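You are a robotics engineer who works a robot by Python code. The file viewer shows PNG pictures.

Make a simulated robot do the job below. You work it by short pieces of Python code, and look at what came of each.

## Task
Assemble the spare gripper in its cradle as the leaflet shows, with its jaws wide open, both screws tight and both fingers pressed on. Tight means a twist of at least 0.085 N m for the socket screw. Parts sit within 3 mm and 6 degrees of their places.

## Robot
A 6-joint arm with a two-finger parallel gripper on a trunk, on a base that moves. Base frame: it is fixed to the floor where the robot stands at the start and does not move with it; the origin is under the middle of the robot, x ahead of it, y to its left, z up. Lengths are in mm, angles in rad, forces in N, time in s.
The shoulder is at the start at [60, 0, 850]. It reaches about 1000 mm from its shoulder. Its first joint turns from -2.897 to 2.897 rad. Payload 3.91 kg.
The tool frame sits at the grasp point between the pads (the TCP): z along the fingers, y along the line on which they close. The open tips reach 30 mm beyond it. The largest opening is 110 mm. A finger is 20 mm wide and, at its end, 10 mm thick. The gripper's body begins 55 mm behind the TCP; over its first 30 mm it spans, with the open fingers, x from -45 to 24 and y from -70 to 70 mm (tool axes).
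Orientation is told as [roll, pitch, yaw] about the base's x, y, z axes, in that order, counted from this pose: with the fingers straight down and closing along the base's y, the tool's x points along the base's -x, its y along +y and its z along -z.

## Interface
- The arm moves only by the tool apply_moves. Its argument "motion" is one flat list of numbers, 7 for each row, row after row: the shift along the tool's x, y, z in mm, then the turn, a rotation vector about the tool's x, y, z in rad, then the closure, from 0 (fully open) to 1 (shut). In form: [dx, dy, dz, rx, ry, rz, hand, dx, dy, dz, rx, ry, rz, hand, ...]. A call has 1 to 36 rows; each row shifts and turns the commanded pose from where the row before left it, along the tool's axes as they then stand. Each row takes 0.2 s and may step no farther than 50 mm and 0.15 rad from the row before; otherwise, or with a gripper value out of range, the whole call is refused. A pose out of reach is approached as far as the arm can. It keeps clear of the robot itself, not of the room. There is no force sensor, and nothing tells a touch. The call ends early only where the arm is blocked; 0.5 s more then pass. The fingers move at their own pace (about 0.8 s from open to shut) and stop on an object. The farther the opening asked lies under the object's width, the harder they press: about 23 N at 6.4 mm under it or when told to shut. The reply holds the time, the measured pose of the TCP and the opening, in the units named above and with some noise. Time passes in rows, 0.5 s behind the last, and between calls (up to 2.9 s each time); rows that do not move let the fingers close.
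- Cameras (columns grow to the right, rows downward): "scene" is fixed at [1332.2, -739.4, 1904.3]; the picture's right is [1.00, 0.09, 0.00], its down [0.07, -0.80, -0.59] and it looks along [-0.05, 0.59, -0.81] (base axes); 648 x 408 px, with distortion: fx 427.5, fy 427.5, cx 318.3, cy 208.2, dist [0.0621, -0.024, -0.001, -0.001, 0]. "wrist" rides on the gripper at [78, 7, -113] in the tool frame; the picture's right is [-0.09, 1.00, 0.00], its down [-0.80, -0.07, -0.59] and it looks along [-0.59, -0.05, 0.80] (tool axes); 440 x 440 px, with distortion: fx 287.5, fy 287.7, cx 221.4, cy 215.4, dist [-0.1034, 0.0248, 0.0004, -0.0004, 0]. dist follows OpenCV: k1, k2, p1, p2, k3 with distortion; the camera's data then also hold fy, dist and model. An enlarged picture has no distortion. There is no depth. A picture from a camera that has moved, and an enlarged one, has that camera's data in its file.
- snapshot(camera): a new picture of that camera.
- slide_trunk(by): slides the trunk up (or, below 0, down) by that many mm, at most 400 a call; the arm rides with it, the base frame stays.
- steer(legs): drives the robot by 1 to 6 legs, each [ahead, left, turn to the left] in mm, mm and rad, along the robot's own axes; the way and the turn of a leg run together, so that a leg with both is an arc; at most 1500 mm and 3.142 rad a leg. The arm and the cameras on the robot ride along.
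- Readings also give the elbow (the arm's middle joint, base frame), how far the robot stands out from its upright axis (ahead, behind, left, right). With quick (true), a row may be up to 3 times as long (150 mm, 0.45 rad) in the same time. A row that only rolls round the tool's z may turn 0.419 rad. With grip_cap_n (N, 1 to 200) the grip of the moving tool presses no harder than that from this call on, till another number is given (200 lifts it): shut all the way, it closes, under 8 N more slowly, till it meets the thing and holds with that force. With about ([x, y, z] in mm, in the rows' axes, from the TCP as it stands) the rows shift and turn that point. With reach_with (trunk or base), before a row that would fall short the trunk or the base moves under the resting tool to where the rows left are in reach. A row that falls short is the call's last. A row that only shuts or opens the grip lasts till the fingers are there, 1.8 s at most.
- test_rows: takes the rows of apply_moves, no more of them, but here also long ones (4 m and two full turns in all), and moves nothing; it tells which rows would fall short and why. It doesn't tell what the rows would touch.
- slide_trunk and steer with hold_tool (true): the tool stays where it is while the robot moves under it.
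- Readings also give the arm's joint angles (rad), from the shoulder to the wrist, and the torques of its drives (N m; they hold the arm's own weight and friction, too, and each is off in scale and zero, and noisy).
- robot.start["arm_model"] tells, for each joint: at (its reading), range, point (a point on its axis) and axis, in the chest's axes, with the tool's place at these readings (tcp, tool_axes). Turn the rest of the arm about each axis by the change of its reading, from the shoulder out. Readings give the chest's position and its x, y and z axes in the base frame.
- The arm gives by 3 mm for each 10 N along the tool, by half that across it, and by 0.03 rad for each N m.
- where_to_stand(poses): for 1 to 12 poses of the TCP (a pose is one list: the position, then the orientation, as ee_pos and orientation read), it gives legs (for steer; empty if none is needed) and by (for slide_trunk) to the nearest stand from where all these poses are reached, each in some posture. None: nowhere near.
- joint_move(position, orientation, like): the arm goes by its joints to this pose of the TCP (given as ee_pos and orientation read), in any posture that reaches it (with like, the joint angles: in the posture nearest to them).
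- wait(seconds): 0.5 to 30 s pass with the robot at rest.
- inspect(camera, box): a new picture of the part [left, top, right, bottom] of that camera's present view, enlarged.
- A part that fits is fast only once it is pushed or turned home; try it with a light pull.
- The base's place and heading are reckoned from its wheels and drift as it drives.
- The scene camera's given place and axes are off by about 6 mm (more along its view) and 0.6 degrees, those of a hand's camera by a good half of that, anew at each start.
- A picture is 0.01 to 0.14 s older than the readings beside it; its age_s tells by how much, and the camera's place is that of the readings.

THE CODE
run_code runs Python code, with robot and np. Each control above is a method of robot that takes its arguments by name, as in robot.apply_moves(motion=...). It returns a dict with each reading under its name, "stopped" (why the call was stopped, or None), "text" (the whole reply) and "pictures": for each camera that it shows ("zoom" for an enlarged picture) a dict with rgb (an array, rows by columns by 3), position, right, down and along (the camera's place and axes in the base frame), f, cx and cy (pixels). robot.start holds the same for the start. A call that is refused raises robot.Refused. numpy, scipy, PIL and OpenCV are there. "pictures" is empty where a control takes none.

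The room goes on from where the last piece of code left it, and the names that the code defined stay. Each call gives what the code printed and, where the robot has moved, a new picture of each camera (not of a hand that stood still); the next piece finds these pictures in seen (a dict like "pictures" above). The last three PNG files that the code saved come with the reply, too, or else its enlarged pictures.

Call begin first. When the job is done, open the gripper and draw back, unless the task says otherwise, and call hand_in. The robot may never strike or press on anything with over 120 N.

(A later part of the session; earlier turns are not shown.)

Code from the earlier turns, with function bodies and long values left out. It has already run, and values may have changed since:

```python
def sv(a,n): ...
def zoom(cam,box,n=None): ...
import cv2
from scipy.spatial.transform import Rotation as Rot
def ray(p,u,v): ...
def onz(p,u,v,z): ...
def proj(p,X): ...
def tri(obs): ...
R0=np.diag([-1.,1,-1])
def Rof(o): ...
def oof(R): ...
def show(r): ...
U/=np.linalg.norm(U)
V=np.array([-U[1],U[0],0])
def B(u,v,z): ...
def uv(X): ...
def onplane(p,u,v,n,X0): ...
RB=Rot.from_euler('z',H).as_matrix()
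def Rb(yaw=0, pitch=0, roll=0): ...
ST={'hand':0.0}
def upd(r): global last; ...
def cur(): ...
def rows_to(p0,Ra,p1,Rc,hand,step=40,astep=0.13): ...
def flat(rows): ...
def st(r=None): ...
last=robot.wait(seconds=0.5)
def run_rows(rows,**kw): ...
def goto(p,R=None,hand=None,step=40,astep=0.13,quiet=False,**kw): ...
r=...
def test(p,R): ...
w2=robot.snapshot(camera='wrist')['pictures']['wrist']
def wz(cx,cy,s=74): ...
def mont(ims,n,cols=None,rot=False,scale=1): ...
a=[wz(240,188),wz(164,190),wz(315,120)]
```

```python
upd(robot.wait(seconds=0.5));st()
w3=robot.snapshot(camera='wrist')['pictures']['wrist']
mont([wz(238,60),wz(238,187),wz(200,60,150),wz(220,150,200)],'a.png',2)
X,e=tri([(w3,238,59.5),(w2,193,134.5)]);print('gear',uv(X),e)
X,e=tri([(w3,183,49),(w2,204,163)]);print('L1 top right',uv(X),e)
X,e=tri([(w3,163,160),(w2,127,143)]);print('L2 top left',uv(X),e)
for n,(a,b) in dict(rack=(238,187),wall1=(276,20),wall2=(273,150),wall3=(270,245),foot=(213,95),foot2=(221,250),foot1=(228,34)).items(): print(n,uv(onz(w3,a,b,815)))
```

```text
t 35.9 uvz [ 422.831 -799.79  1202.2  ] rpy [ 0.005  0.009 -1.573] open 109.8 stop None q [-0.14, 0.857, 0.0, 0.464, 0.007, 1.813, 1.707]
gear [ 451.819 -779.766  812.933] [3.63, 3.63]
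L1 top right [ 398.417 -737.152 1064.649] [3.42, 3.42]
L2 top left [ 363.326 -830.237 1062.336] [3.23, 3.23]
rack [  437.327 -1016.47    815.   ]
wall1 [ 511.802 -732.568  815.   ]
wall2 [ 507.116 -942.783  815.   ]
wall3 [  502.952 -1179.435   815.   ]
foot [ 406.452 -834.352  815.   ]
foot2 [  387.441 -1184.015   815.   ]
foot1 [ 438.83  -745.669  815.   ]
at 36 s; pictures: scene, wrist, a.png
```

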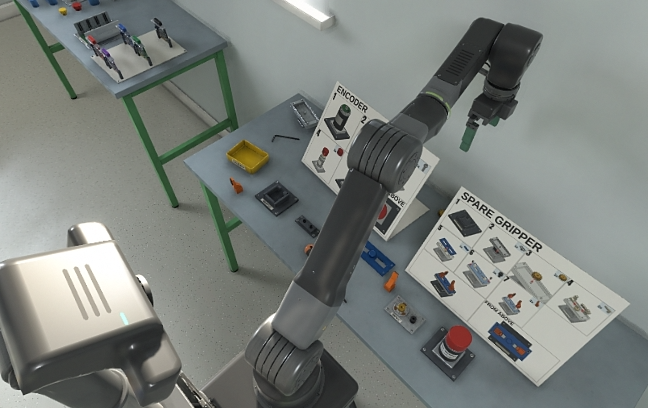

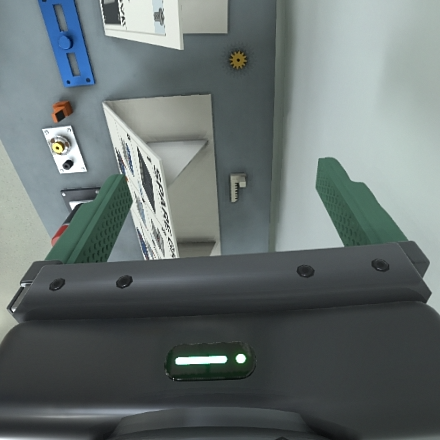

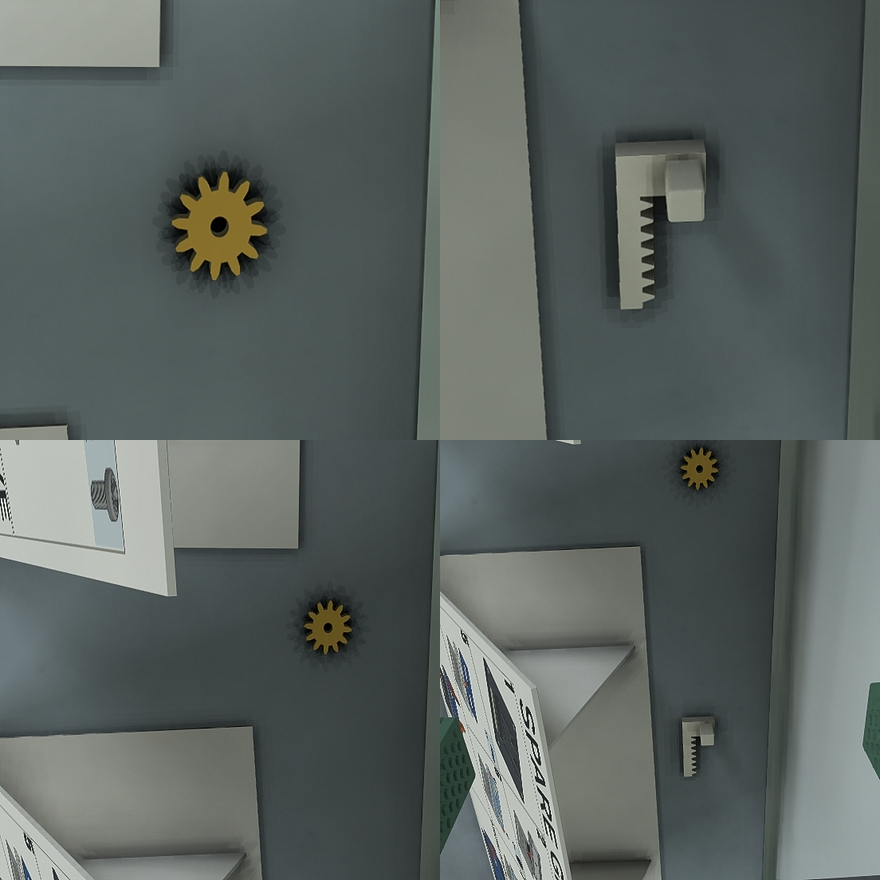

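```python
AM=robot.start['arm_model']
AP=np.array(AM['point'],float);AA=np.array(AM['axis'],float);Q0=np.array(AM['at']);TA=np.array(AM['tool_axes'],float).T
def fk(q,chest=None,cax=None):
    # returns list of (R,t) per joint, in chest frame unless chest given
    R=np.eye(3);t=np.zeros(3)
    if chest is not None: R=np.array(cax,float).T;t=np.array(chest,float)
    Ts=[]
    for i in range(7):
        if i!=2:
            Ri=Rot.from_rotvec(AA[i]/np.linalg.norm(AA[i])*(q[i]-Q0[i])).as_matrix()
            t=t+R@(AP[i]-Ri@AP[i]);R=R@Ri
        Ts.append((R.copy(),t.copy()))
    return Ts
def fkp(q,chest=None,cax=None):
    Ts=fk(q,chest,cax);pts=[Ts[i][0]@AP[i]+Ts[i][1] for i in range(7)]
    return pts,Ts[6][0]@np.array(AM['tcp'])+Ts[6][1],Ts[6][0]@TA,Ts
pts,tcp,Rt,Ts=fkp(last['joint angles'],last['chest position'],last['chest axes'])
print(tcp,last['ee_pos']);print(np.array([uv(p) for p in pts]))
z=zoom('scene',[400,5,590,165]);im=z['rgb'].copy()
for p in pts+[tcp]:
    a=proj(z,p)[0];cv2.circle(im,(int(a[0]),int(a[1])),3,(255,0,0),-1)
sv(im,'a.png');print(z['f'],np.linalg.norm(pts[5]-z['position']))
zoom('scene',[100,200,430,408],'b.png')
```

```text
[1659.38     8.488 1203.167] [1659.6, 9.3, 1202.2]
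[[-236.004 -821.626  869.193]
 [-235.892 -821.765 1049.194]
 [-139.059 -809.191 1133.536]
 [  54.195 -784.17  1368.277]
 [ 177.104 -768.033 1348.265]
 [ 420.862 -801.901 1408.158]
 [ 421.251 -801.334 1338.161]]
1111.5 953.7838755112308
at 36 s; pictures: a.png, b.png
```

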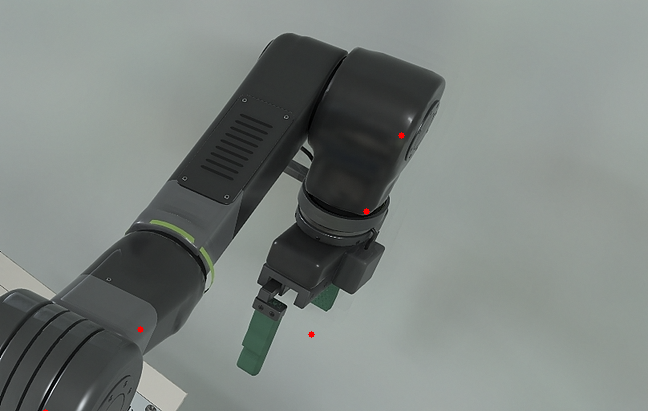

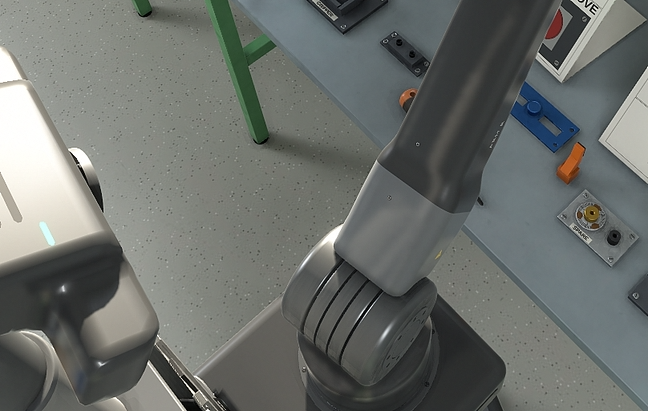

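```python
goto(B(150,-860,1200),Rb(0))
upd(robot.steer(legs=[[0,520,0]]));st();print(uv(last['chest position']),last['robot x, y, heading'])
goto(B(150,-370,1000),Rb(0))
```

```text
t 39.0 uvz [ 145.4   -858.715 1200.8  ] rpy [-0.006 -0.003 -0.003] open 109.8 stop None q [-0.086, 0.169, 0.0, 1.475, -0.007, 1.494, 0.08]
   err [-4.6    1.285  0.8  ] [-0.002 -0.006 -0.003]
t 41.9 uvz [ 152.631 -334.947 1199.3  ] rpy [-0.008 -0.001  0.003] open 109.8 stop None q [-0.086, 0.169, 0.0, 1.475, -0.007, 1.496, 0.072]
[-290.587 -296.786 1048.7  ] [811.2, -184.6, 0.84]
t 43.8 uvz [ 148.855 -372.203 1001.7  ] rpy [ 0.002 -0.001  0.003] open 109.8 stop None q [0.01, 0.403, 0.0, 1.812, 0.003, 0.923, -0.024]
   err [-1.145 -2.203  1.7  ] [0.002 0.001 0.003]
at 44 s; pictures: scene, wrist
```

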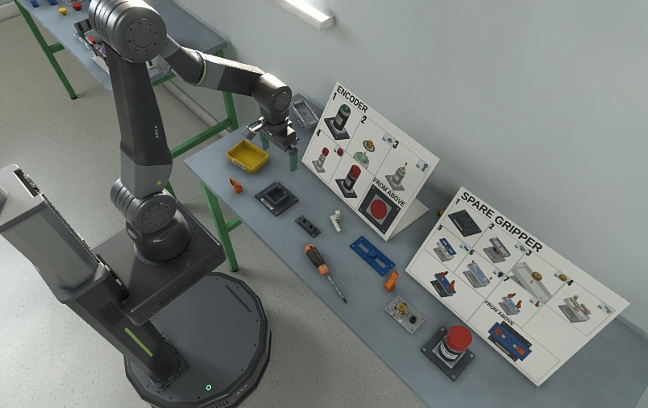

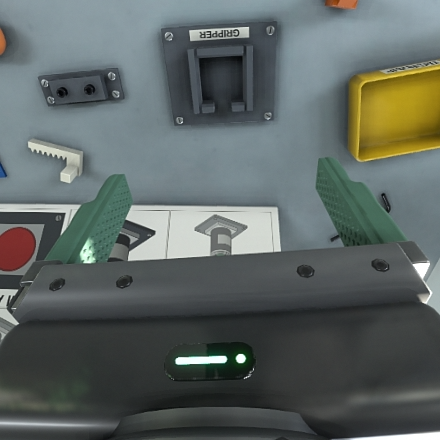

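```python
def mv(d=(0,0,0),rv=(0,0,0),n=1,hold=0,**kw):
    rows=[list(np.array(d,float)/n)+list(np.array(rv,float)/n)+[ST['hand']]]*n+[[0]*6+[ST['hand']]]*hold
    return run_rows(rows,**kw)
def rpy(R): return Rot.from_matrix(RB.T@R@R0.T).as_euler('xyz')
Mn=np.array([[-0.09,1,0],[-0.80,-0.07,-0.59],[-0.59,-0.05,0.80]]).T
def campose(p): return np.array(p['position'],float),np.array([p['right'],p['down'],p['along']],float).T
r=mv();print(r['pictures'].keys(),r['pictures']['wrist']['right'],r['pictures']['wrist']['position'] )
for ax in range(3):
    p0=uv(cur()[0]);out=[]
    for s in [.4]*5+[-.4]*5:
        d=np.zeros(3);d[ax]=s;r=mv(d);out.append(list(uv(cur()[0])-p0)+list(rpy(cur()[1])*1000))
    print(np.array(out).round(2))
```

```text
Traceback (most recent call last):
  File "code20", line 7, in <module>
    r=mv();print(r['pictures'].keys(),r['pictures']['wrist']['right'],r['pictures']['wrist']['position'] )
                                      ~~~~~~~~~~~~~^^^^^^^^^
KeyError: 'wrist'
at 44 s; pictures: scene, wrist
```

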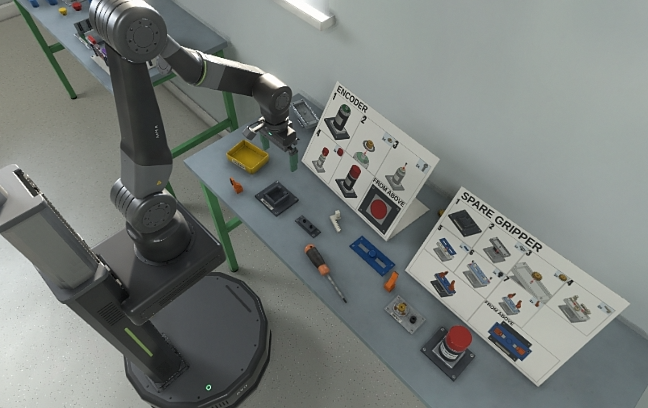

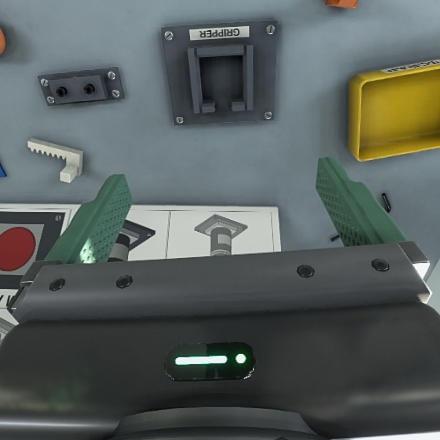

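```python
def snap(cam='wrist'): return robot.snapshot(camera=cam)['pictures'][cam]
w=snap();print(list(w['right']),list(w['position']))
for ax in range(3):
    p0=uv(cur()[0]);out=[]
    for s in [.4]*5+[-.4]*5:
        d=np.zeros(3);d[ax]=s;r=mv(d);out.append(list(uv(cur()[0])-p0)+list(rpy(cur()[1])*1000)+[last['clock']])
    print(np.array(out).round(2))
```

```text
[np.float64(-0.6852), np.float64(0.7283), np.float64(0.0018)] [np.float64(1099.3), np.float64(36.7), np.float64(1112.2)]
[[ 0.    0.    0.    2.   -1.    2.83 44.5 ]
 [-0.51  2.36  0.2   2.   -1.    2.83 45.  ]
 [-0.51  2.36  0.2   2.   -1.    2.83 45.3 ]
 [-0.95  0.76  0.9   2.   -1.    2.83 45.8 ]
 [-1.02  0.69  0.8   2.   -1.    2.83 46.1 ]
 [-1.02  0.69  0.8   2.   -1.    2.83 46.4 ]
 [-0.16 -0.42  1.    2.   -1.    2.83 47.  ]
 [-0.16 -0.42  1.1   2.   -1.    2.83 47.3 ]
 [ 1.    0.23  1.8   2.   -1.    2.83 47.9 ]
 [ 1.71  0.19  1.3   2.   -1.    2.83 48.4 ]]
[[-1.13  0.06 -2.4   2.   -1.    2.83 48.8 ]
 [-1.24  0.63 -2.9   2.   -1.    2.83 49.4 ]
 [-1.24  0.63 -2.9   2.   -1.    2.83 49.7 ]
 [-0.88  2.03 -1.    2.   -1.    2.83 50.3 ]
 [-0.99  2.6  -0.5   2.   -1.    2.83 50.8 ]
 [-0.96  1.82 -0.9   2.   -1.    2.83 51.3 ]
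 [-0.96  1.82 -0.9   2.   -1.    2.83 51.6 ]
 [-0.35  1.43 -1.1   2.   -1.    2.83 52.1 ]
 [-0.21  1.43 -0.8   2.   -1.    2.83 52.6 ]
 [-0.83  0.33 -1.5   2.   -1.    2.83 53.  ]]
[[-0.07 -0.07 -0.1   2.   -1.    2.83 53.3 ]
 [ 0.44  0.26 -1.8   2.   -1.    2.83 53.8 ]
 [ 0.22  0.2  -1.7   2.   -1.    2.83 54.1 ]
 [ 1.14  0.08 -1.5   2.   -1.    2.83 54.5 ]
 [ 1.45  0.63 -2.1   2.   -1.    2.83 54.9 ]
 [-1.2   0.14 -0.4   2.   -1.    2.83 55.5 ]
 [-1.2   0.14 -0.4   2.   -1.    2.83 55.8 ]
 [-0.91  0.26 -0.9   2.   -1.    2.83 56.2 ]
 [-0.48  1.58 -0.1   2.   -1.    2.83 56.8 ]
 [-0.41  1.51  0.    2.   -1.    2.83 57.1 ]]
at 57 s; pictures: scene, wrist
```

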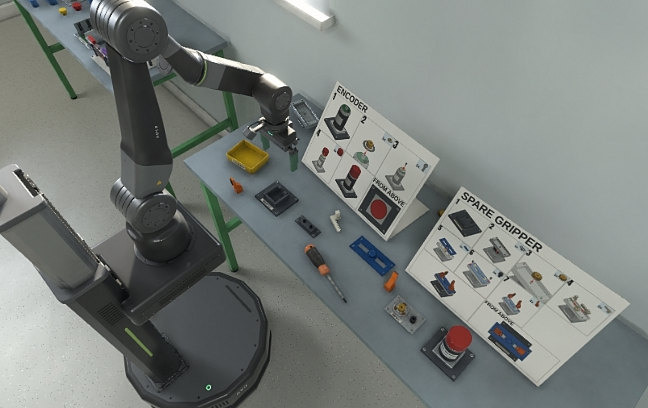

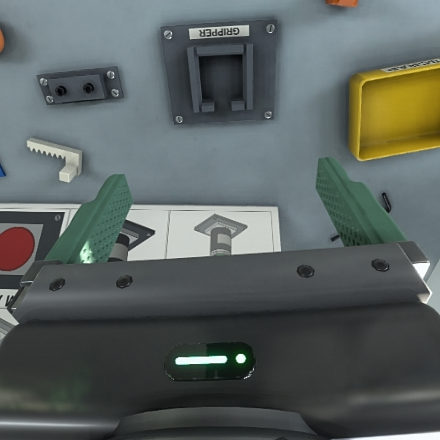

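```python
def gray(p): return cv2.cvtColor(np.ascontiguousarray(p['rgb'] if isinstance(p,dict) else p).astype(np.uint8),cv2.COLOR_RGB2GRAY).astype(np.float32)
def ecc(a,b,mode=cv2.MOTION_AFFINE):
    M=np.eye(2,3,dtype=np.float32)
    (dx,dy),_=cv2.phaseCorrelate(a,b);M[0,2]=dx;M[1,2]=dy
    _,M=cv2.findTransformECC(a,b,M,mode,(3,100,1e-6),None,3);return M
z0=wz(221,72,130);g0=gray(z0);mmpx=310/z0['f'];print(z0['f'],mmpx,{k:v for k,v in z0.items() if k!='rgb'})
for ax in range(3):
    g0=gray(wz(221,72,130));p0=uv(cur()[0]);out=[]
    for s in [.3]*6+[-.3]*6:
        d=np.zeros(3);d[ax]=s;r=mv(d);M=ecc(g0,gray(wz(221,72,130)))
        c=M@[220,220,1]-220
        out.append(list(uv(cur()[0])-p0)+[c[1]*mmpx,c[0]*mmpx,-(np.sqrt(np.linalg.det(M[:,:2]))-1)*310]+list(last['joint angles']))
    print(np.array(out).round(3))
```

```text
890.6 0.34807994610375026 {'position': array([1100.1,   38.8, 1113.3]), 'right': array([-0.686,  0.727,  0.003]), 'down': array([0.585, 0.55 , 0.596]), 'along': array([ 0.432,  0.411, -0.803]), 'f': 890.6, 'cx': 220.9, 'cy': 684.5, 'age_s': 0.046}
[[ 0.074  0.067  0.    -0.046 -0.011 -0.023  0.01   0.408  0.     1.81   0.003  0.922 -0.024]
 [ 0.     0.     0.    -0.012  0.003 -0.007  0.01   0.408  0.     1.81   0.003  0.922 -0.024]
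 [ 0.132 -1.494 -0.9    1.017  0.175  0.318  0.01   0.408  0.     1.812  0.003  0.918 -0.024]
 [ 0.132 -1.494 -0.9    1.007  0.195  0.356  0.01   0.408  0.     1.812  0.003  0.918 -0.024]
 [-1.748 -0.897 -0.8    1.681  0.35   1.471  0.01   0.407  0.     1.813  0.003  0.92  -0.026]
 [-1.822 -0.964 -0.8    1.837  0.412  1.547  0.01   0.407  0.     1.813  0.003  0.92  -0.026]
 [-1.748 -0.897 -0.8    1.831  0.41   1.535  0.01   0.407  0.     1.813  0.003  0.92  -0.026]
 [-1.748 -0.897 -0.8    1.821  0.405  1.511  0.01   0.407  0.     1.813  0.003  0.92  -0.026]
 [-1.859 -0.325 -0.3    1.899 -0.249  2.12   0.009  0.405  0.     1.813  0.003  0.922 -0.024]
 [-1.717 -0.332 -0.3    1.798 -0.276  2.082  0.009  0.405  0.     1.813  0.003  0.922 -0.024]
 [-0.299 -1.613  0.5    0.422  0.651  1.341  0.012  0.407  0.     1.81   0.003  0.923 -0.026]
 [-0.269 -1.048  0.1    0.539  0.037  1.026  0.01   0.407  0.     1.81   0.003  0.922 -0.024]]
[[-0.074 -0.067 -0.1    0.079 -0.02   0.02   0.01   0.407  0.     1.81   0.003  0.922 -0.024]
 [-0.586  0.952  0.4    0.216 -0.674 -0.31   0.009  0.407  0.     1.812  0.003  0.92  -0.023]
 [-0.586  0.952  0.3    0.301 -0.683 -0.301  0.009  0.407  0.     1.812  0.003  0.92  -0.023]
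 [-0.697  1.525  0.9    0.346 -1.348  0.324  0.007  0.407  0.     1.812  0.003  0.922 -0.021]
 [-0.622  1.591  0.9    0.265 -1.367  0.267  0.007  0.407  0.     1.812  0.003  0.922 -0.021]
 [-0.622  1.591  0.9    0.287 -1.358  0.276  0.007  0.407  0.     1.812  0.003  0.922 -0.021]
 [-0.622  1.591  0.9    0.291 -1.357  0.258  0.007  0.407  0.     1.812  0.003  0.922 -0.021]
 [ 0.053  0.989 -0.8   -0.365 -1.339 -0.735  0.007  0.408  0.     1.81   0.003  0.922 -0.023]
 [ 0.12   0.914 -0.8   -0.486 -1.293 -0.841  0.007  0.408  0.     1.81   0.003  0.922 -0.023]
 [ 0.053  0.989 -0.8   -0.47  -1.297 -0.815  0.007  0.408  0.     1.81   0.003  0.922 -0.023]
 [-0.468  0.521 -1.8    0.154 -0.28  -0.295  0.01   0.407  0.     1.812  0.003  0.922 -0.024]
 [ 0.023  0.424 -2.2   -0.206 -0.122 -0.924  0.01   0.408  0.     1.81   0.003  0.92  -0.024]]
[[ 0.     0.     0.    -0.161  0.028 -0.113  0.01   0.408  0.     1.81   0.003  0.92  -0.024]
 [ 0.     0.     0.    -0.148  0.01  -0.103  0.01   0.408  0.     1.81   0.003  0.92  -0.024]
 [ 0.     0.     0.    -0.153  0.018 -0.09   0.01   0.408  0.     1.81   0.003  0.92  -0.024]
 [ 0.     0.     0.    -0.151  0.014 -0.092  0.01   0.408  0.     1.81   0.003  0.92  -0.024]
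 [ 1.025 -0.692  0.4   -0.071  0.216 -0.99   0.01   0.41   0.     1.812  0.003  0.918 -0.024]
 [ 0.951 -0.759  0.4    0.046  0.262 -0.938  0.01   0.41   0.     1.812  0.003  0.918 -0.024]
 [ 0.951 -0.759  0.4    0.047  0.243 -0.933  0.01   0.41   0.     1.812  0.003  0.918 -0.024]
 [ 0.951 -0.759  0.4    0.031  0.249 -0.953  0.01   0.41   0.     1.812  0.003  0.918 -0.024]
 [ 1.025 -0.692  0.4    0.024  0.246 -0.958  0.01   0.41   0.     1.812  0.003  0.918 -0.024]
 [ 1.025 -0.692  0.4    0.035  0.233 -0.947  0.01   0.41   0.     1.812  0.003  0.918 -0.024]
 [-0.624  0.246  3.6   -0.145 -0.414  0.524  0.009  0.408  0.     1.81   0.003  0.922 -0.024]
 [-0.729 -0.386  3.2   -0.039  0.463  0.17   0.01   0.408  0.     1.81   0.003  0.922 -0.026]]
at 71 s; pictures: scene, wrist, 190_zoom.png, 192_zoom.png, 194_zoom.png
```

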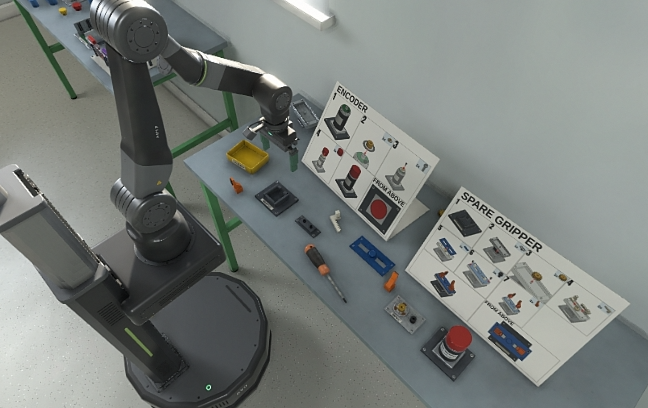

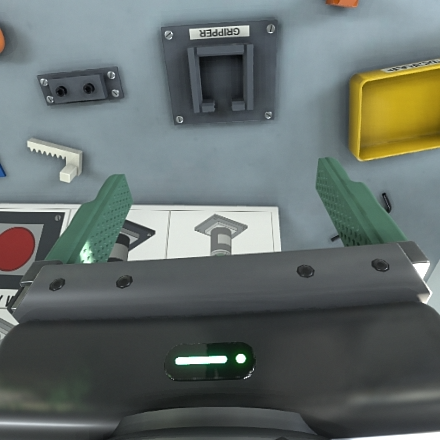

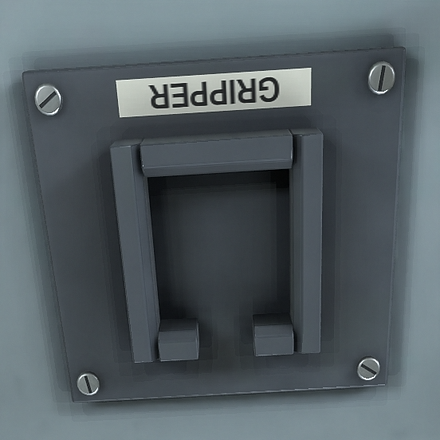

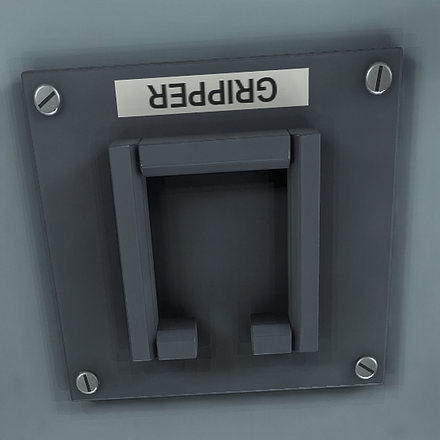

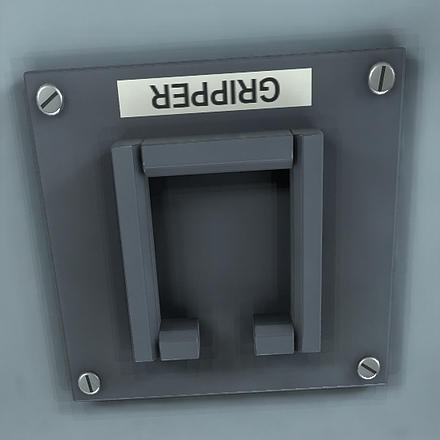

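```python
import time
t=time.time();z=wz(170,36);print(time.time()-t);t=time.time();mv((0,0,1));print(time.time()-t)
w=snap()
Rw=campose(w)[1];pw=campose(w)[0];p,R=cur()
print(R.T@(pw-p));print(R.T@Rw)
CS=[(168,35),(270,30),(179,120),(268,116)];HS=[(44,83),(111,76),(50,100),(115,94)]
for c in CS+HS: print(uv(onz(w,*c,815)))
mont([wz(*c) for c in CS]+[wz(80,88,90),wz(57,158)],'a.png',3)
```

```text
0.9434754848480225
0.5163497924804688
[  80.346    6.415 -113.268]
[[-0.086 -0.801 -0.592]
 [ 0.996 -0.07  -0.05 ]
 [-0.001 -0.594  0.804]]
[  82.504 -414.7    815.   ]
[  86.19  -322.646  815.   ]
[ 161.776 -417.302  815.   ]
[ 165.326 -324.624  815.   ]
[ 109.459 -546.631  815.   ]
[ 111.574 -476.5    815.   ]
[ 126.394 -547.129  815.   ]
[ 128.809 -477.269  815.   ]
at 71 s; pictures: scene, wrist, a.png
```

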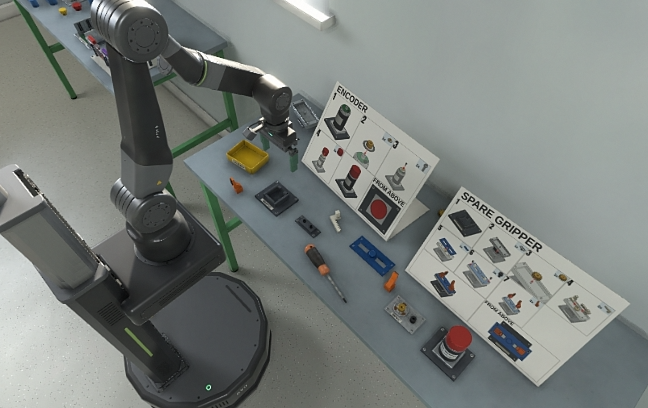

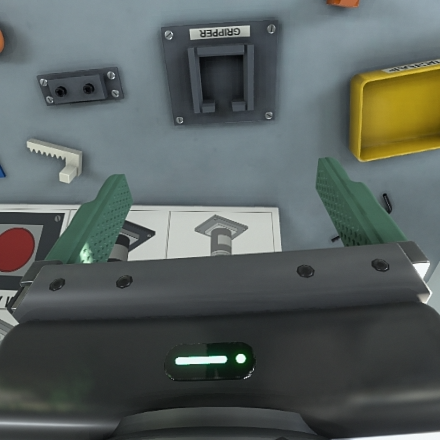

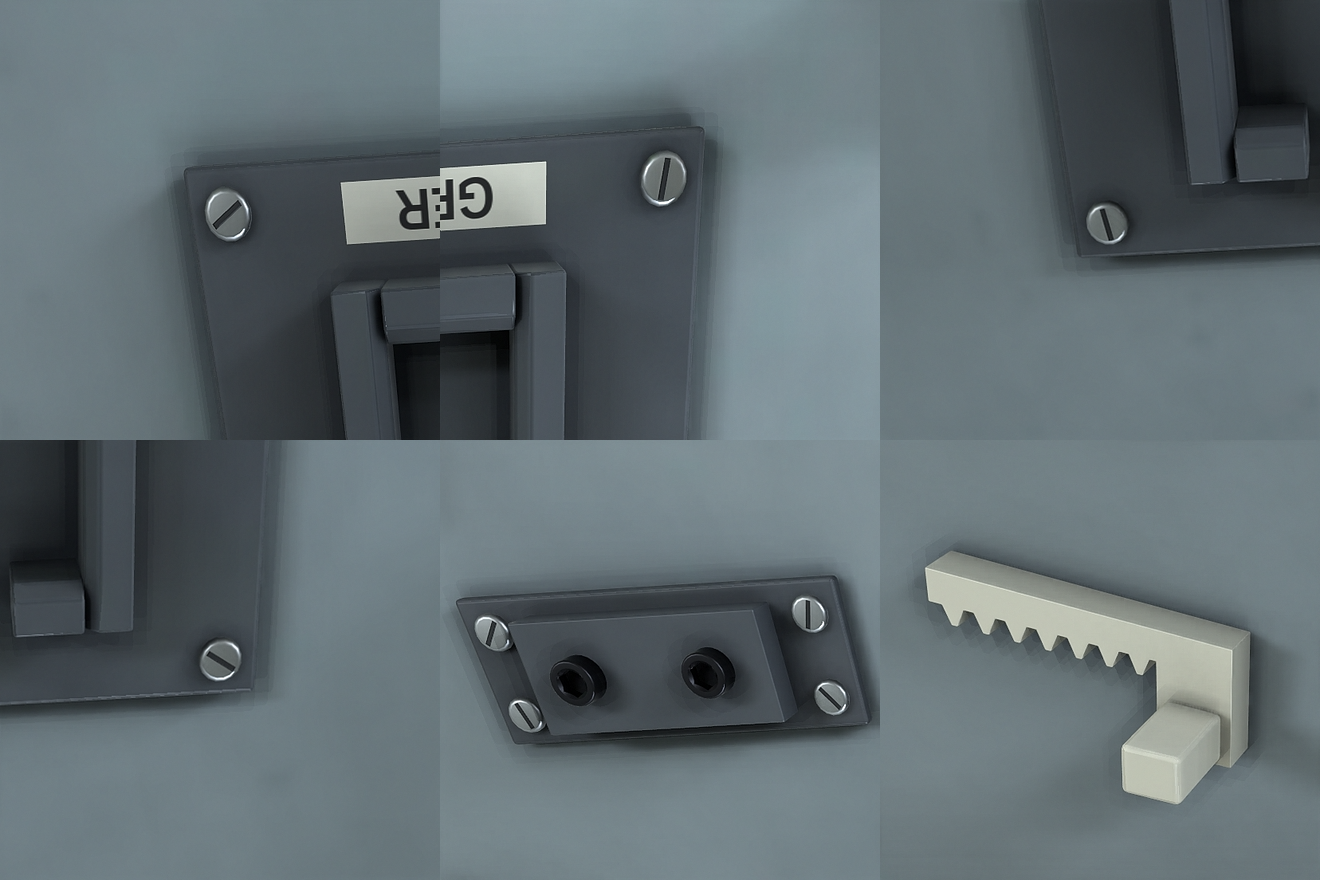

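```python
def grid_rect(p,O,ex,ey,w,h,res):
    # picture warped on to the plane through O; image x along ex, image y along ey
    xs=(np.arange(int(w/res))-(int(w/res)-1)/2)*res;ys=(np.arange(int(h/res))-(int(h/res)-1)/2)*res
    G=O+xs[None,:,None]*ex+ys[:,None,None]*ey
    q=pj(p,G.reshape(-1,3)).reshape(len(ys),len(xs),2).astype(np.float32)
    im=cv2.remap(np.ascontiguousarray(p['rgb']).astype(np.uint8),q[...,0],q[...,1],cv2.INTER_CUBIC)
    ok=(q[...,0]>=0)&(q[...,0]<=p['rgb'].shape[1]-1)&(q[...,1]>=0)&(q[...,1]<=p['rgb'].shape[0]-1)
    return im,ok,xs,ys
def pj(p,X):
    X=np.atleast_2d(np.array(X,float))-np.array(p['position'])
    c=X@np.linalg.inv(np.array([p['right'],p['down'],p['along']],float))
    x=c[:,0]/c[:,2];y=c[:,1]/c[:,2]
    if p.get('dist') is not None:
        k1,k2,p1,p2,k3=p['dist'];r2=x*x+y*y;k=1+k1*r2+k2*r2*r2+k3*r2**3
        x,y=x*k+2*p1*x*y+p2*(r2+2*x*x),y*k+p1*(r2+2*y*y)+2*p2*x*y
    return np.stack([p['f']*x+p['cx'],p.get('fy',p['f'])*y+p['cy']],1)
def find_screw(p,X,win=22,res=0.1):
    im,ok,xs,ys=grid_rect(p,X,-V,-U,win,win,res)
    g=gray(im);bg=np.median(g[ok]) if ok.any() else 0
    sat=im.max(2).astype(float)-im.min(2)
    hi=np.percentile(g,97);best=None
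    neutral=(im[...,2].astype(float)-im[...,0])<0.13*g+3
    m=((g>0.5*(np.percentile(g,20)+hi))&neutral).astype(np.uint8)
    m=cv2.morphologyEx(m,cv2.MORPH_CLOSE,cv2.getStructuringElement(cv2.MORPH_ELLIPSE,(15,15)))
    for c in cv2.findContours(m,cv2.RETR_EXTERNAL,cv2.CHAIN_APPROX_NONE)[0]:
        h=cv2.convexHull(c);M=cv2.moments(h);A=M['m00']*res*res
        if not 25<A<52: continue
        (cx,cy),r=cv2.minEnclosingCircle(h)
        if A/(np.pi*(r*res)**2)<0.8: continue
        cx,cy=M['m10']/M['m00'],M['m01']/M['m00']
        if not ok[h[:,0,1],h[:,0,0]].all(): continue
        best=(X-V*(xs[0]+cx*res)-U*(ys[0]+cy*res),A);cv2.polylines(im,[h],True,(255,0,0),1)
    return best,im
LM=[onz(w,*c,815) for c in CS+HS]
def visible(w,X,m=8):
    a,b=pj(w,X)[0]
    if not(m<a<440-m and m<b<245-(a-220)*0.06): return False
    if b>150 and ((a<140 and a>100-(b-170)*0.9) or (a>305 and a<350+(b-150)*0.9)): return False
    return True
CAL=[]
def calview():
    upd(robot.wait(seconds=0.5));w=snap();obs=[];ims=[]
    for i,X in enumerate(LM):
        if i in (4,6) or not visible(w,X): continue
        z=wz(*pj(w,X)[0]);b,im=find_screw(z,X);ims.append(im)
        if b is not None: obs.append((i,z,pj(z,b[0])[0]))
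    CAL.append(dict(w=w,obs=obs,r=last));print(len(CAL),[o[0] for o in obs]);return ims
ims=calview()
for (u,v,z,yaw) in [(130,-370,930,0),(100,-400,920,0.6),(120,-370,950,1.57),(120,-370,950,-0.8)]:
    goto(B(u,v,z),Rb(yaw),quiet=True);ims+=calview()
mont(ims,'a.png',6)
```

```text
1 [0, 1, 2, 3, 5, 7]
2 [0, 1, 2, 3, 5, 7]
3 [0, 2, 5, 7]
4 [0, 1, 2, 3]
5 [0, 1, 2, 3, 5, 7]
at 83 s; pictures: scene, wrist, a.png
```

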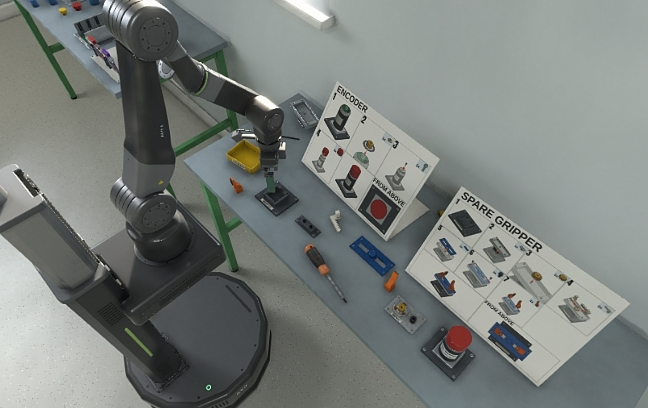

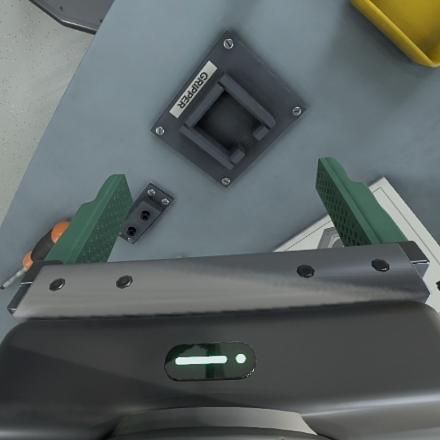

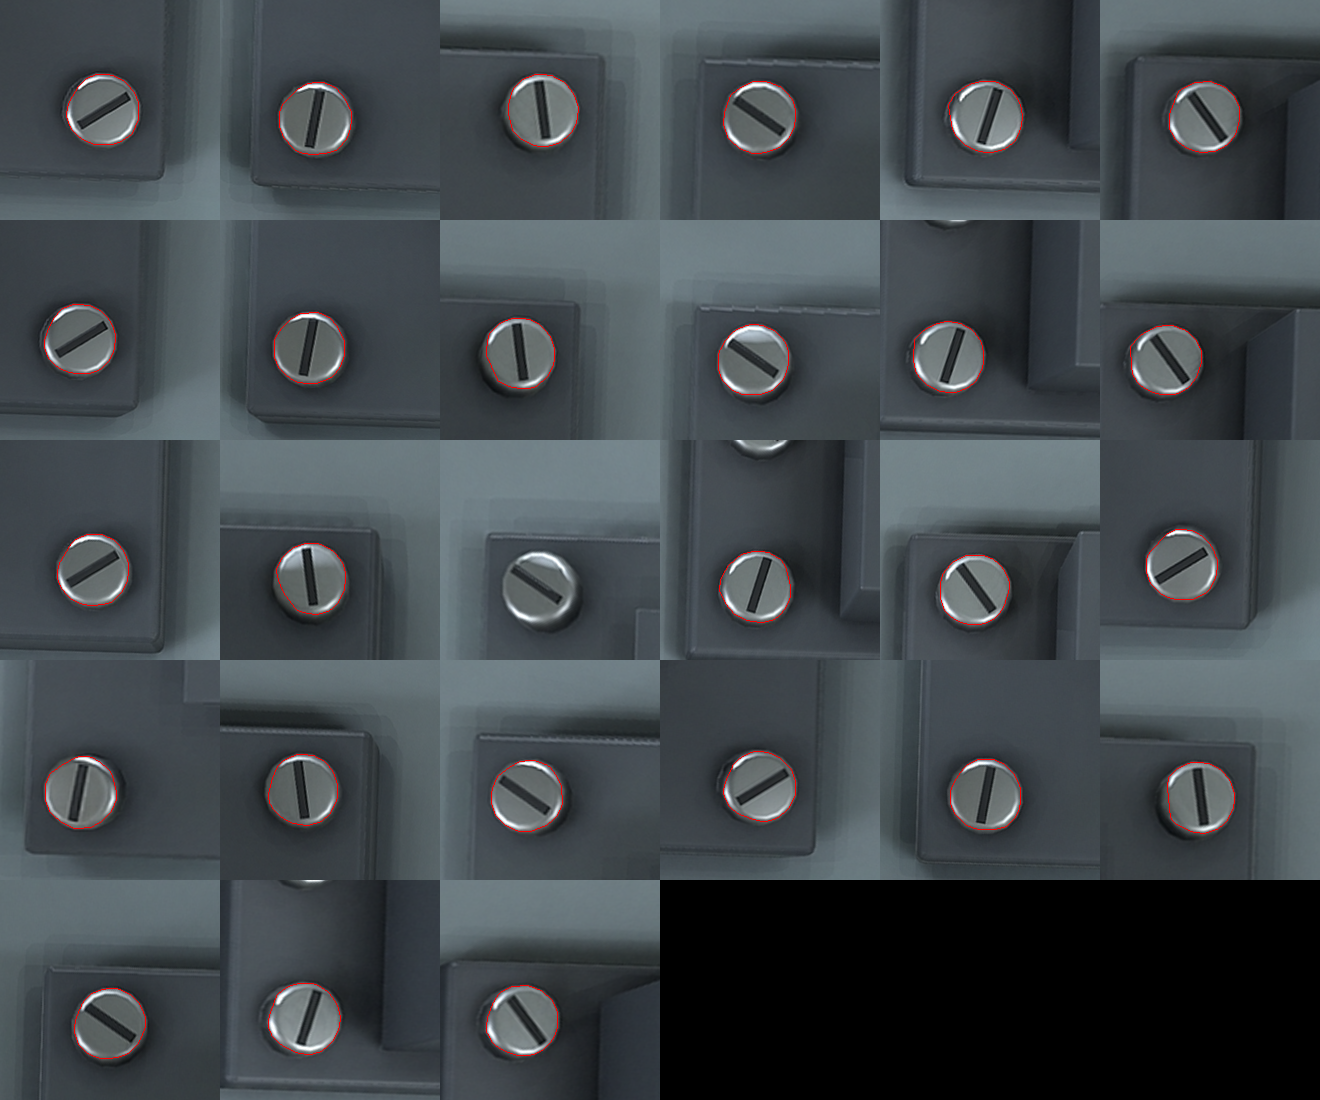

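```python
def find_slot(p,X,win=22):
    b,im=find_screw(p,X,win)
    if b is None: return None,im
    res=0.05;Y=b[0]
    im2,ok,xs,ys=grid_rect(p,Y,-V,-U,9,9,res);g=cv2.GaussianBlur(gray(im2),(0,0),1)
    rr=np.hypot(*np.meshgrid(xs,ys));inner=rr<2.2
    lo=np.percentile(g[inner],8);hi=np.percentile(g[inner],60)
    m=((g<(lo+hi)/2)&(rr<3.35)).astype(np.uint8)
    n,lab,stt,cen=cv2.connectedComponentsWithStats(m)
    if n<2: return None,im
    k=1+np.argmax(stt[1:,4]);A=stt[k,4]*res*res
    pts=np.argwhere(lab==k)[:,::-1].astype(np.float32);(cx,cy),(a,b_),ang=cv2.minAreaRect(pts)
    if not(3.5<A<8.5) or not (5.0<max(a,b_)*res<6.4) or min(a,b_)*res>1.6: return None,im
    cx,cy=cen[k]
    return (Y-V*(xs[0]+cx*res)-U*(ys[0]+cy*res),A,max(a,b_)*res),im
for (u,v,z,yaw,pit,rol) in [(130,-370,930,-1.57,0,0),(110,-390,960,-2.3,0,0),(140,-430,960,-0.4,0.15,0),(90,-420,1020,0,-0.1,0),(140,-380,900,0,0,0),(150,-330,940,0.3,0,-0.2),(130,-380,915,1.1,0,0),(110,-400,980,1.57,0,0),(110,-400,960,2.3,0,0),(130,-370,940,1.3,0.2,0),(140,-420,930,0,0.2,0.1),(130,-370,980,0,0,0)]:
    goto(B(u,v,z),Rb(yaw,pit,rol),quiet=True);calview()
st()
OB=[]
for k,c in enumerate(CAL):
    for i,z,px in c['obs']:
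        b,_=find_slot(z,LM[i])
        if b is not None: OB.append((k,i,z,pj(z,b[0])[0]))
print(len(OB),sum(len(c['obs']) for c in CAL))
for c in CAL:
    R=Rof(c['r']['orientation']);pw,Rw=campose(c['w']);print(R.T@(pw-np.array(c['r']['ee_pos'])),Rot.from_matrix(R.T@Rw).as_rotvec(),c['w']['position']-c['obs'][0][1]['position'] if c['obs'] else '')
```

```text
6 [0, 1, 2, 3, 5, 7]
7 [0, 1, 2, 5, 7]
8 [0, 1, 2, 3, 5, 7]
9 [0, 1, 2, 3, 5, 7]
10 [0, 1, 2, 3, 5, 7]
11 [0, 1, 2, 3, 5, 7]
12 [0, 1, 2, 3]
13 [0, 1, 2, 3, 5, 7]
14 [0, 1, 2, 3, 5, 7]
15 [0, 1, 2, 3, 5, 7]
16 [0, 1, 2, 5, 7]
17 [0, 1, 2, 3, 5, 7]
t 112.2 uvz [ 130.1   -368.078  978.4  ] rpy [-0.     0.001 -0.003] open 109.8 stop None q [0.0, 0.417, 0.0, 1.89, 0.0, 0.836, -0.007]
91 94
[  80.338    6.556 -113.268] [-0.483 -0.524  1.596] [0. 0. 0.]
[  79.355    7.7   -111.364] [-0.483 -0.526  1.597] [0. 0. 0.]
[  79.238    7.3   -113.657] [-0.483 -0.527  1.597] [0. 0. 0.]
[  78.631    8.796 -112.949] [-0.479 -0.525  1.598] [0. 0. 0.]
[  80.02     6.148 -112.226] [-0.48  -0.526  1.598] [0. 0. 0.]
[  78.034    5.304 -111.705] [-0.482 -0.524  1.598] [0. 0. 0.]
[  78.979    5.66  -111.568] [-0.483 -0.527  1.596] [0. 0. 0.]
[  78.686    5.885 -111.252] [-0.479 -0.526  1.598] [0. 0. 0.]
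[  80.058    6.234 -111.662] [-0.484 -0.522  1.599] [0. 0. 0.]
[  80.911    7.042 -111.283] [-0.483 -0.526  1.596] [0. 0. 0.]
[  79.725    7.787 -111.592] [-0.48  -0.524  1.595] [0. 0. 0.]
[  78.047    7.731 -111.407] [-0.48  -0.528  1.599] [0. 0. 0.]
[  78.041    9.257 -113.692] [-0.478 -0.526  1.598] [0. 0. 0.]
[  77.31     6.033 -111.571] [-0.484 -0.525  1.597] [0. 0. 0.]
[  78.708    6.966 -110.34 ] [-0.487 -0.527  1.596] [0. 0. 0.]
[  79.427    6.674 -110.966] [-0.479 -0.527  1.595] [0. 0. 0.]
[  80.255    7.103 -113.32 ] [-0.483 -0.525  1.596] [0. 0. 0.]
at 112 s; pictures: scene, wrist, 349_zoom.png, 350_zoom.png, 351_zoom.png
```

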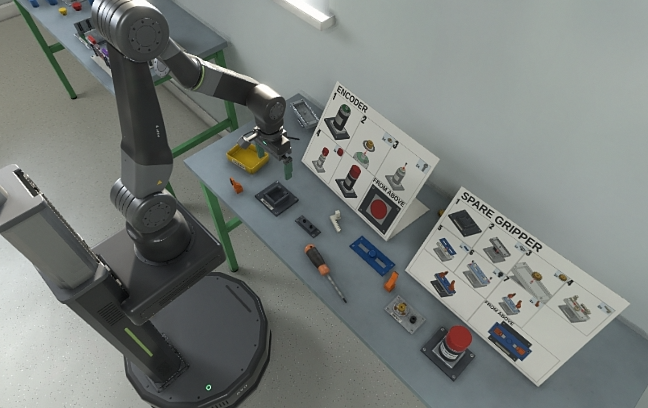

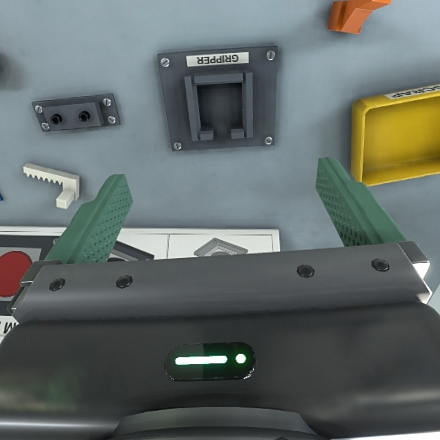

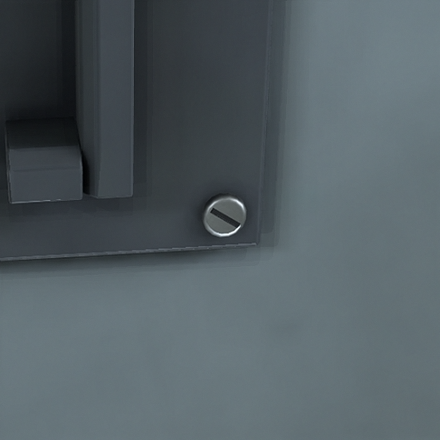

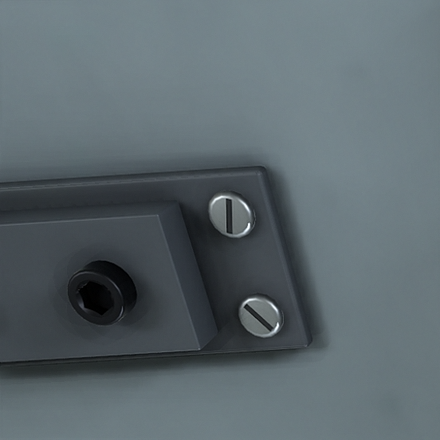

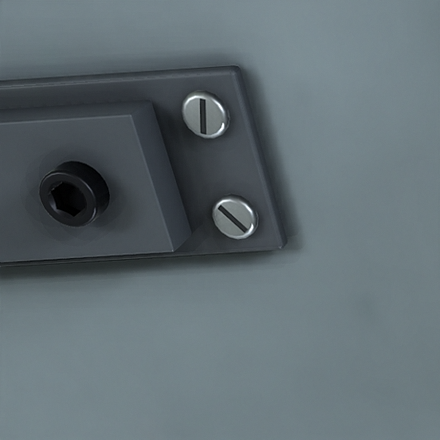

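```python
from scipy.optimize import least_squares
def orth(R):
    u,s,vt=np.linalg.svd(R);return u@vt
ids=[0,1,2,3,5,7];NV=len(CAL)
CP=[(campose(c['w'])[0],orth(campose(c['w'])[1])) for c in CAL]
def unpack(x): return x[:3],x[3:6],x[6:24].reshape(6,3),x[24:].reshape(NV,6)
def resid(x,sp=0.6,sr=0.002):
    dt,dr,P,D=unpack(x);out=[]
    cams=[]
    for k in range(NV):
        p,R=CP[k];cams.append((p+R@dt+D[k,:3],Rot.from_rotvec(D[k,3:]).as_matrix()@R@Rot.from_rotvec(dr).as_matrix()))
    for k,i,z,px in OB:
        p,R=cams[k];c=R.T@(P[ids.index(i)]-p)
        out+=[(z['f']*c[0]/c[2]+z['cx']-px[0])/0.5,(z['f']*c[1]/c[2]+z['cy']-px[1])/0.5]
    return np.concatenate([out,(D[:,:3]/sp).ravel(),(D[:,3:]/sr).ravel(),dt/4,dr/0.007])
x0=np.concatenate([np.zeros(6),np.array([LM[i] for i in ids]).ravel(),np.zeros(NV*6)])
sol=least_squares(resid,x0,x_scale='jac');dt,dr,P,D=unpack(sol.x)
print('dt',dt,'dr',dr*1000,'px rms',np.sqrt(np.mean(sol.fun[:2*len(OB)]**2))*0.5)
cov=np.linalg.inv(sol.jac.T@sol.jac);print(np.sqrt(np.diag(cov))[:9])
print(np.array([uv(p) for p in P]));print(np.c_[D[:,:3]@RB,D[:,3:]@RB*1000])
print([np.linalg.norm(P[a]-P[b]) for a,b in [(0,1),(2,3),(0,2),(1,3),(0,3),(1,2),(4,5)]])
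```

```text
dt [ 0.476 -1.889 -5.063] dr [-0.706 -1.693  0.45 ] px rms 0.13968229697546045
[0.452 1.065 1.754 0.001 0.003 0.004 0.325 0.307 1.741]
[[  78.626 -414.616  807.612]
 [  81.718 -318.73   807.67 ]
 [ 160.556 -417.25   807.556]
 [ 163.598 -321.363  807.733]
 [ 108.575 -480.578  803.576]
 [ 126.528 -481.15   803.546]]
[[ 0.18   0.3   -0.84   0.728  0.127  0.021]
 [-0.217 -0.636  0.713 -0.672 -0.255  0.571]
 [-0.101 -0.492 -0.678 -0.447  0.578 -1.262]
 [-0.291  0.247 -0.707 -0.417  0.517  1.849]
 [-0.211  0.418  0.846  0.66  -0.528  0.298]
 [ 0.064  0.338  0.092  0.499  0.322  0.046]
 [-0.434  0.062  0.16   0.413  1.258 -0.005]
 [ 0.19   0.437  1.025  0.696 -0.706  0.157]
 [ 0.099 -0.236  0.344 -1.14  -1.028 -0.281]
 [ 0.377 -0.485 -0.367 -1.099 -0.05  -0.291]
 [ 0.374  0.525  0.092  0.588 -0.763 -1.079]
 [-0.18  -0.507  0.601 -0.578 -0.228  0.062]
 [ 0.275 -0.023 -0.87  -0.676  0.105 -0.143]
 [-0.259 -0.269  0.449  0.504  0.572 -0.353]
 [-0.152  0.123 -0.069 -0.703  0.715  0.585]
 [ 0.183  0.265  0.352  0.842 -1.051 -0.08 ]
 [ 0.104 -0.068 -1.142  0.173  0.798 -0.683]]
[np.float64(95.93661600729583), np.float64(95.93565343421349), np.float64(81.97315011026231), np.float64(81.92166084739902), np.float64(126.16061168631698), np.float64(126.18131002300355), np.float64(17.96201229092249)]
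at 112 s; pictures: none, as the robot has not moved
```

```python
DT,DR=dt.copy(),dr.copy();LMP=P.copy()
def cor(p):
    q=dict(p);o,R=campose(p);R=orth(R);o=o+R@DT;R=R@Rot.from_rotvec(DR).as_matrix()
    q.update(position=o,right=R[:,0],down=R[:,1],along=R[:,2]);return q
def grip(h,hold=2,**kw):
    ST['hand']=h;return run_rows([[0]*6+[h]]*(1+hold),**kw)
FT=[]
grip(0);FT.append((last['opening'],wz(112,195),wz(335,180)))
grip(0.5,4);print(last['opening']);FT.append((last['opening'],wz(165,192),wz(278,183)))
grip(0.9,4);print(last['opening']);FT.append((last['opening'],wz(205,190),wz(240,188)))
mont([f[1] for f in FT]+[f[2] for f in FT],'a.png',3)
```

```text
54.8
11.2
at 117 s; pictures: scene, wrist, a.png
```

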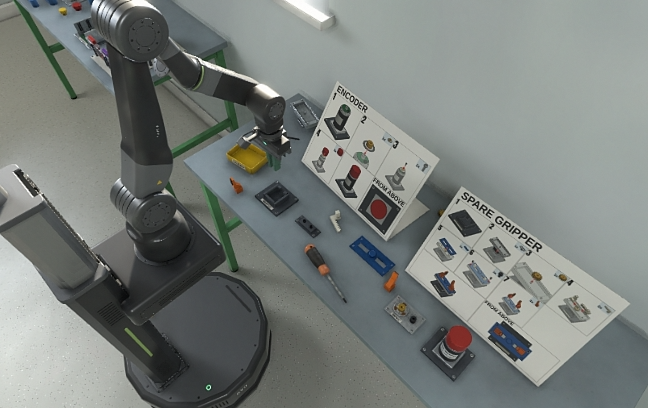

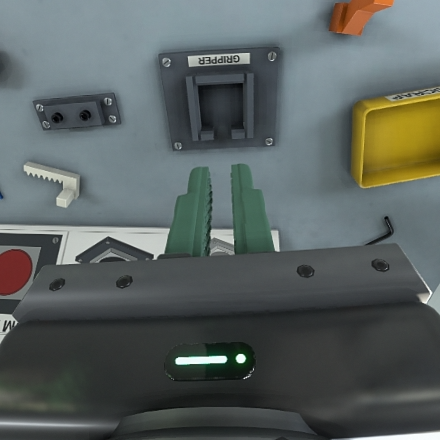

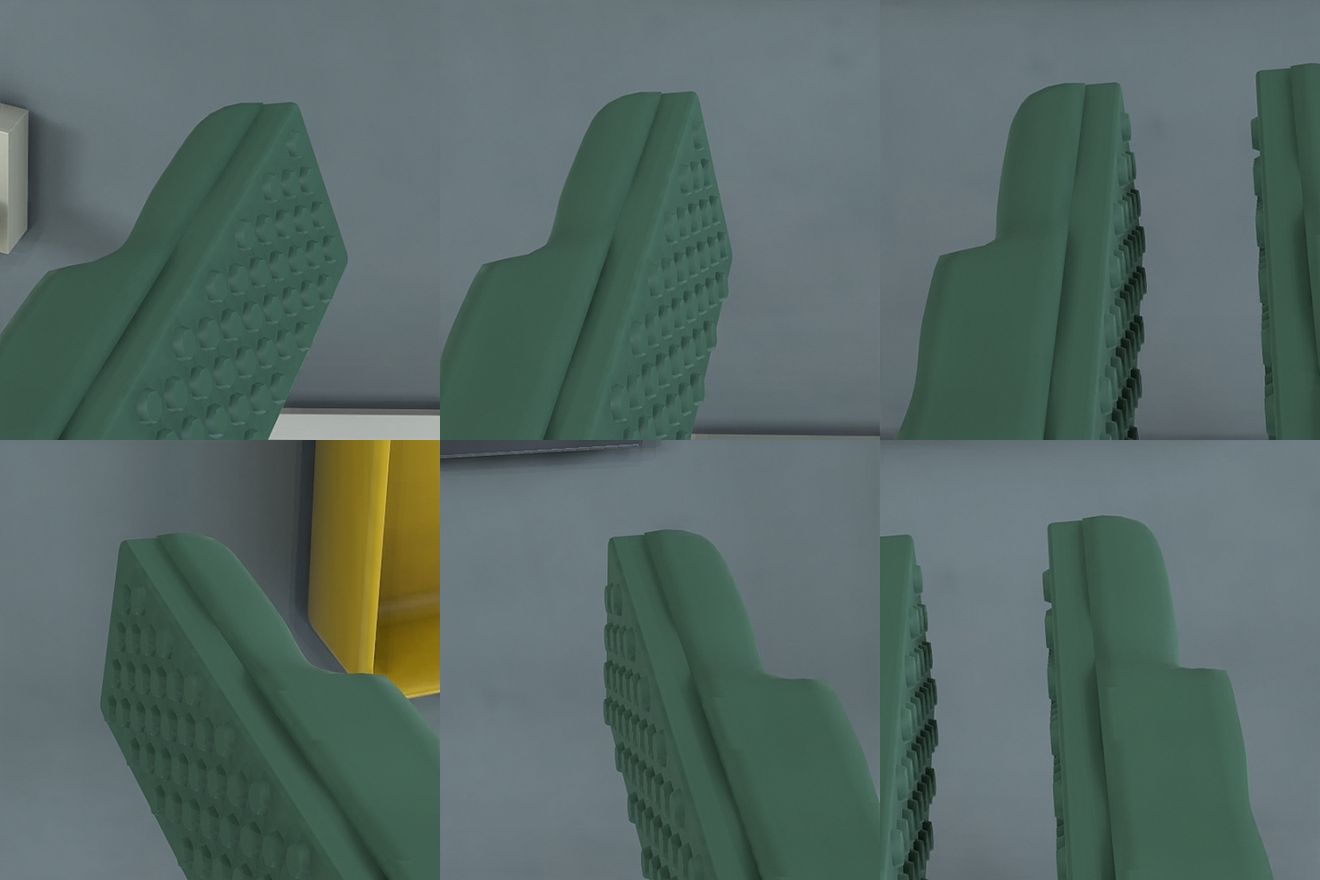

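```python
rel=[]
for c in CAL:
    R=Rof(c['r']['orientation']);pw,Rw=campose(cor(c['w']));rel.append(np.r_[R.T@(pw-np.array(c['r']['ee_pos'])),Rot.from_matrix(R.T@Rw).as_rotvec()])
rel=np.mean(rel,0);TM=rel[:3].copy();RM=Rot.from_rotvec(rel[3:]).as_matrix();print(TM,RM)
def intool(p):
    q=dict(p);q.update(position=TM,right=RM[:,0],down=RM[:,1],along=RM[:,2]);return q
def fit(obs):
    # obs: (pic,u,v,shift y)
    o2=[]
    for p,u,v,s in obs:
        q=intool(p);q['position']=TM-np.array([0,s,0]);o2.append((q,u,v))
    return tri(o2)
h=[f[0]/2 for f in FT]
print('L near',fit([(FT[0][1],297,102,-h[0]),(FT[1][1],256,91,-h[1]),(FT[2][1],239,82,-h[2])]))
print('R near',fit([(FT[0][2],121,101,h[0]),(FT[1][2],169,97,h[1]),(FT[2][2],168,83,h[2])]))
print('L far',fit([(FT[0][1],348,260,-h[0]),(FT[1][1],292,255,-h[1])]))
print('near LR',fit([(FT[0][1],297,102,-h[0]-.6),(FT[0][2],121,101,h[0]+.6)]))
print('far LR',fit([(FT[0][1],348,260,-h[0]-.6),(FT[0][2],100,270,h[0]+.6)]))
```

```text
[  83.63     7.823 -114.94 ] [[-0.089 -0.801 -0.592]
 [ 0.996 -0.071 -0.054]
 [ 0.001 -0.595  0.804]]
L near (array([ 9.908, -0.849, 32.773]), [0.06, 0.1, 0.06])
R near (array([10.27 ,  1.13 , 32.128]), [0.06, 0.1, 0.05])
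L far (array([-8.611, -0.399, 31.44 ]), [0.15, 0.15])
near LR (array([10.599,  0.321, 31.328]), [0.01, 0.01])
far LR (array([-8.692,  0.265, 31.189]), [0.06, 0.06])
at 117 s; pictures: none, as the robot has not moved
```

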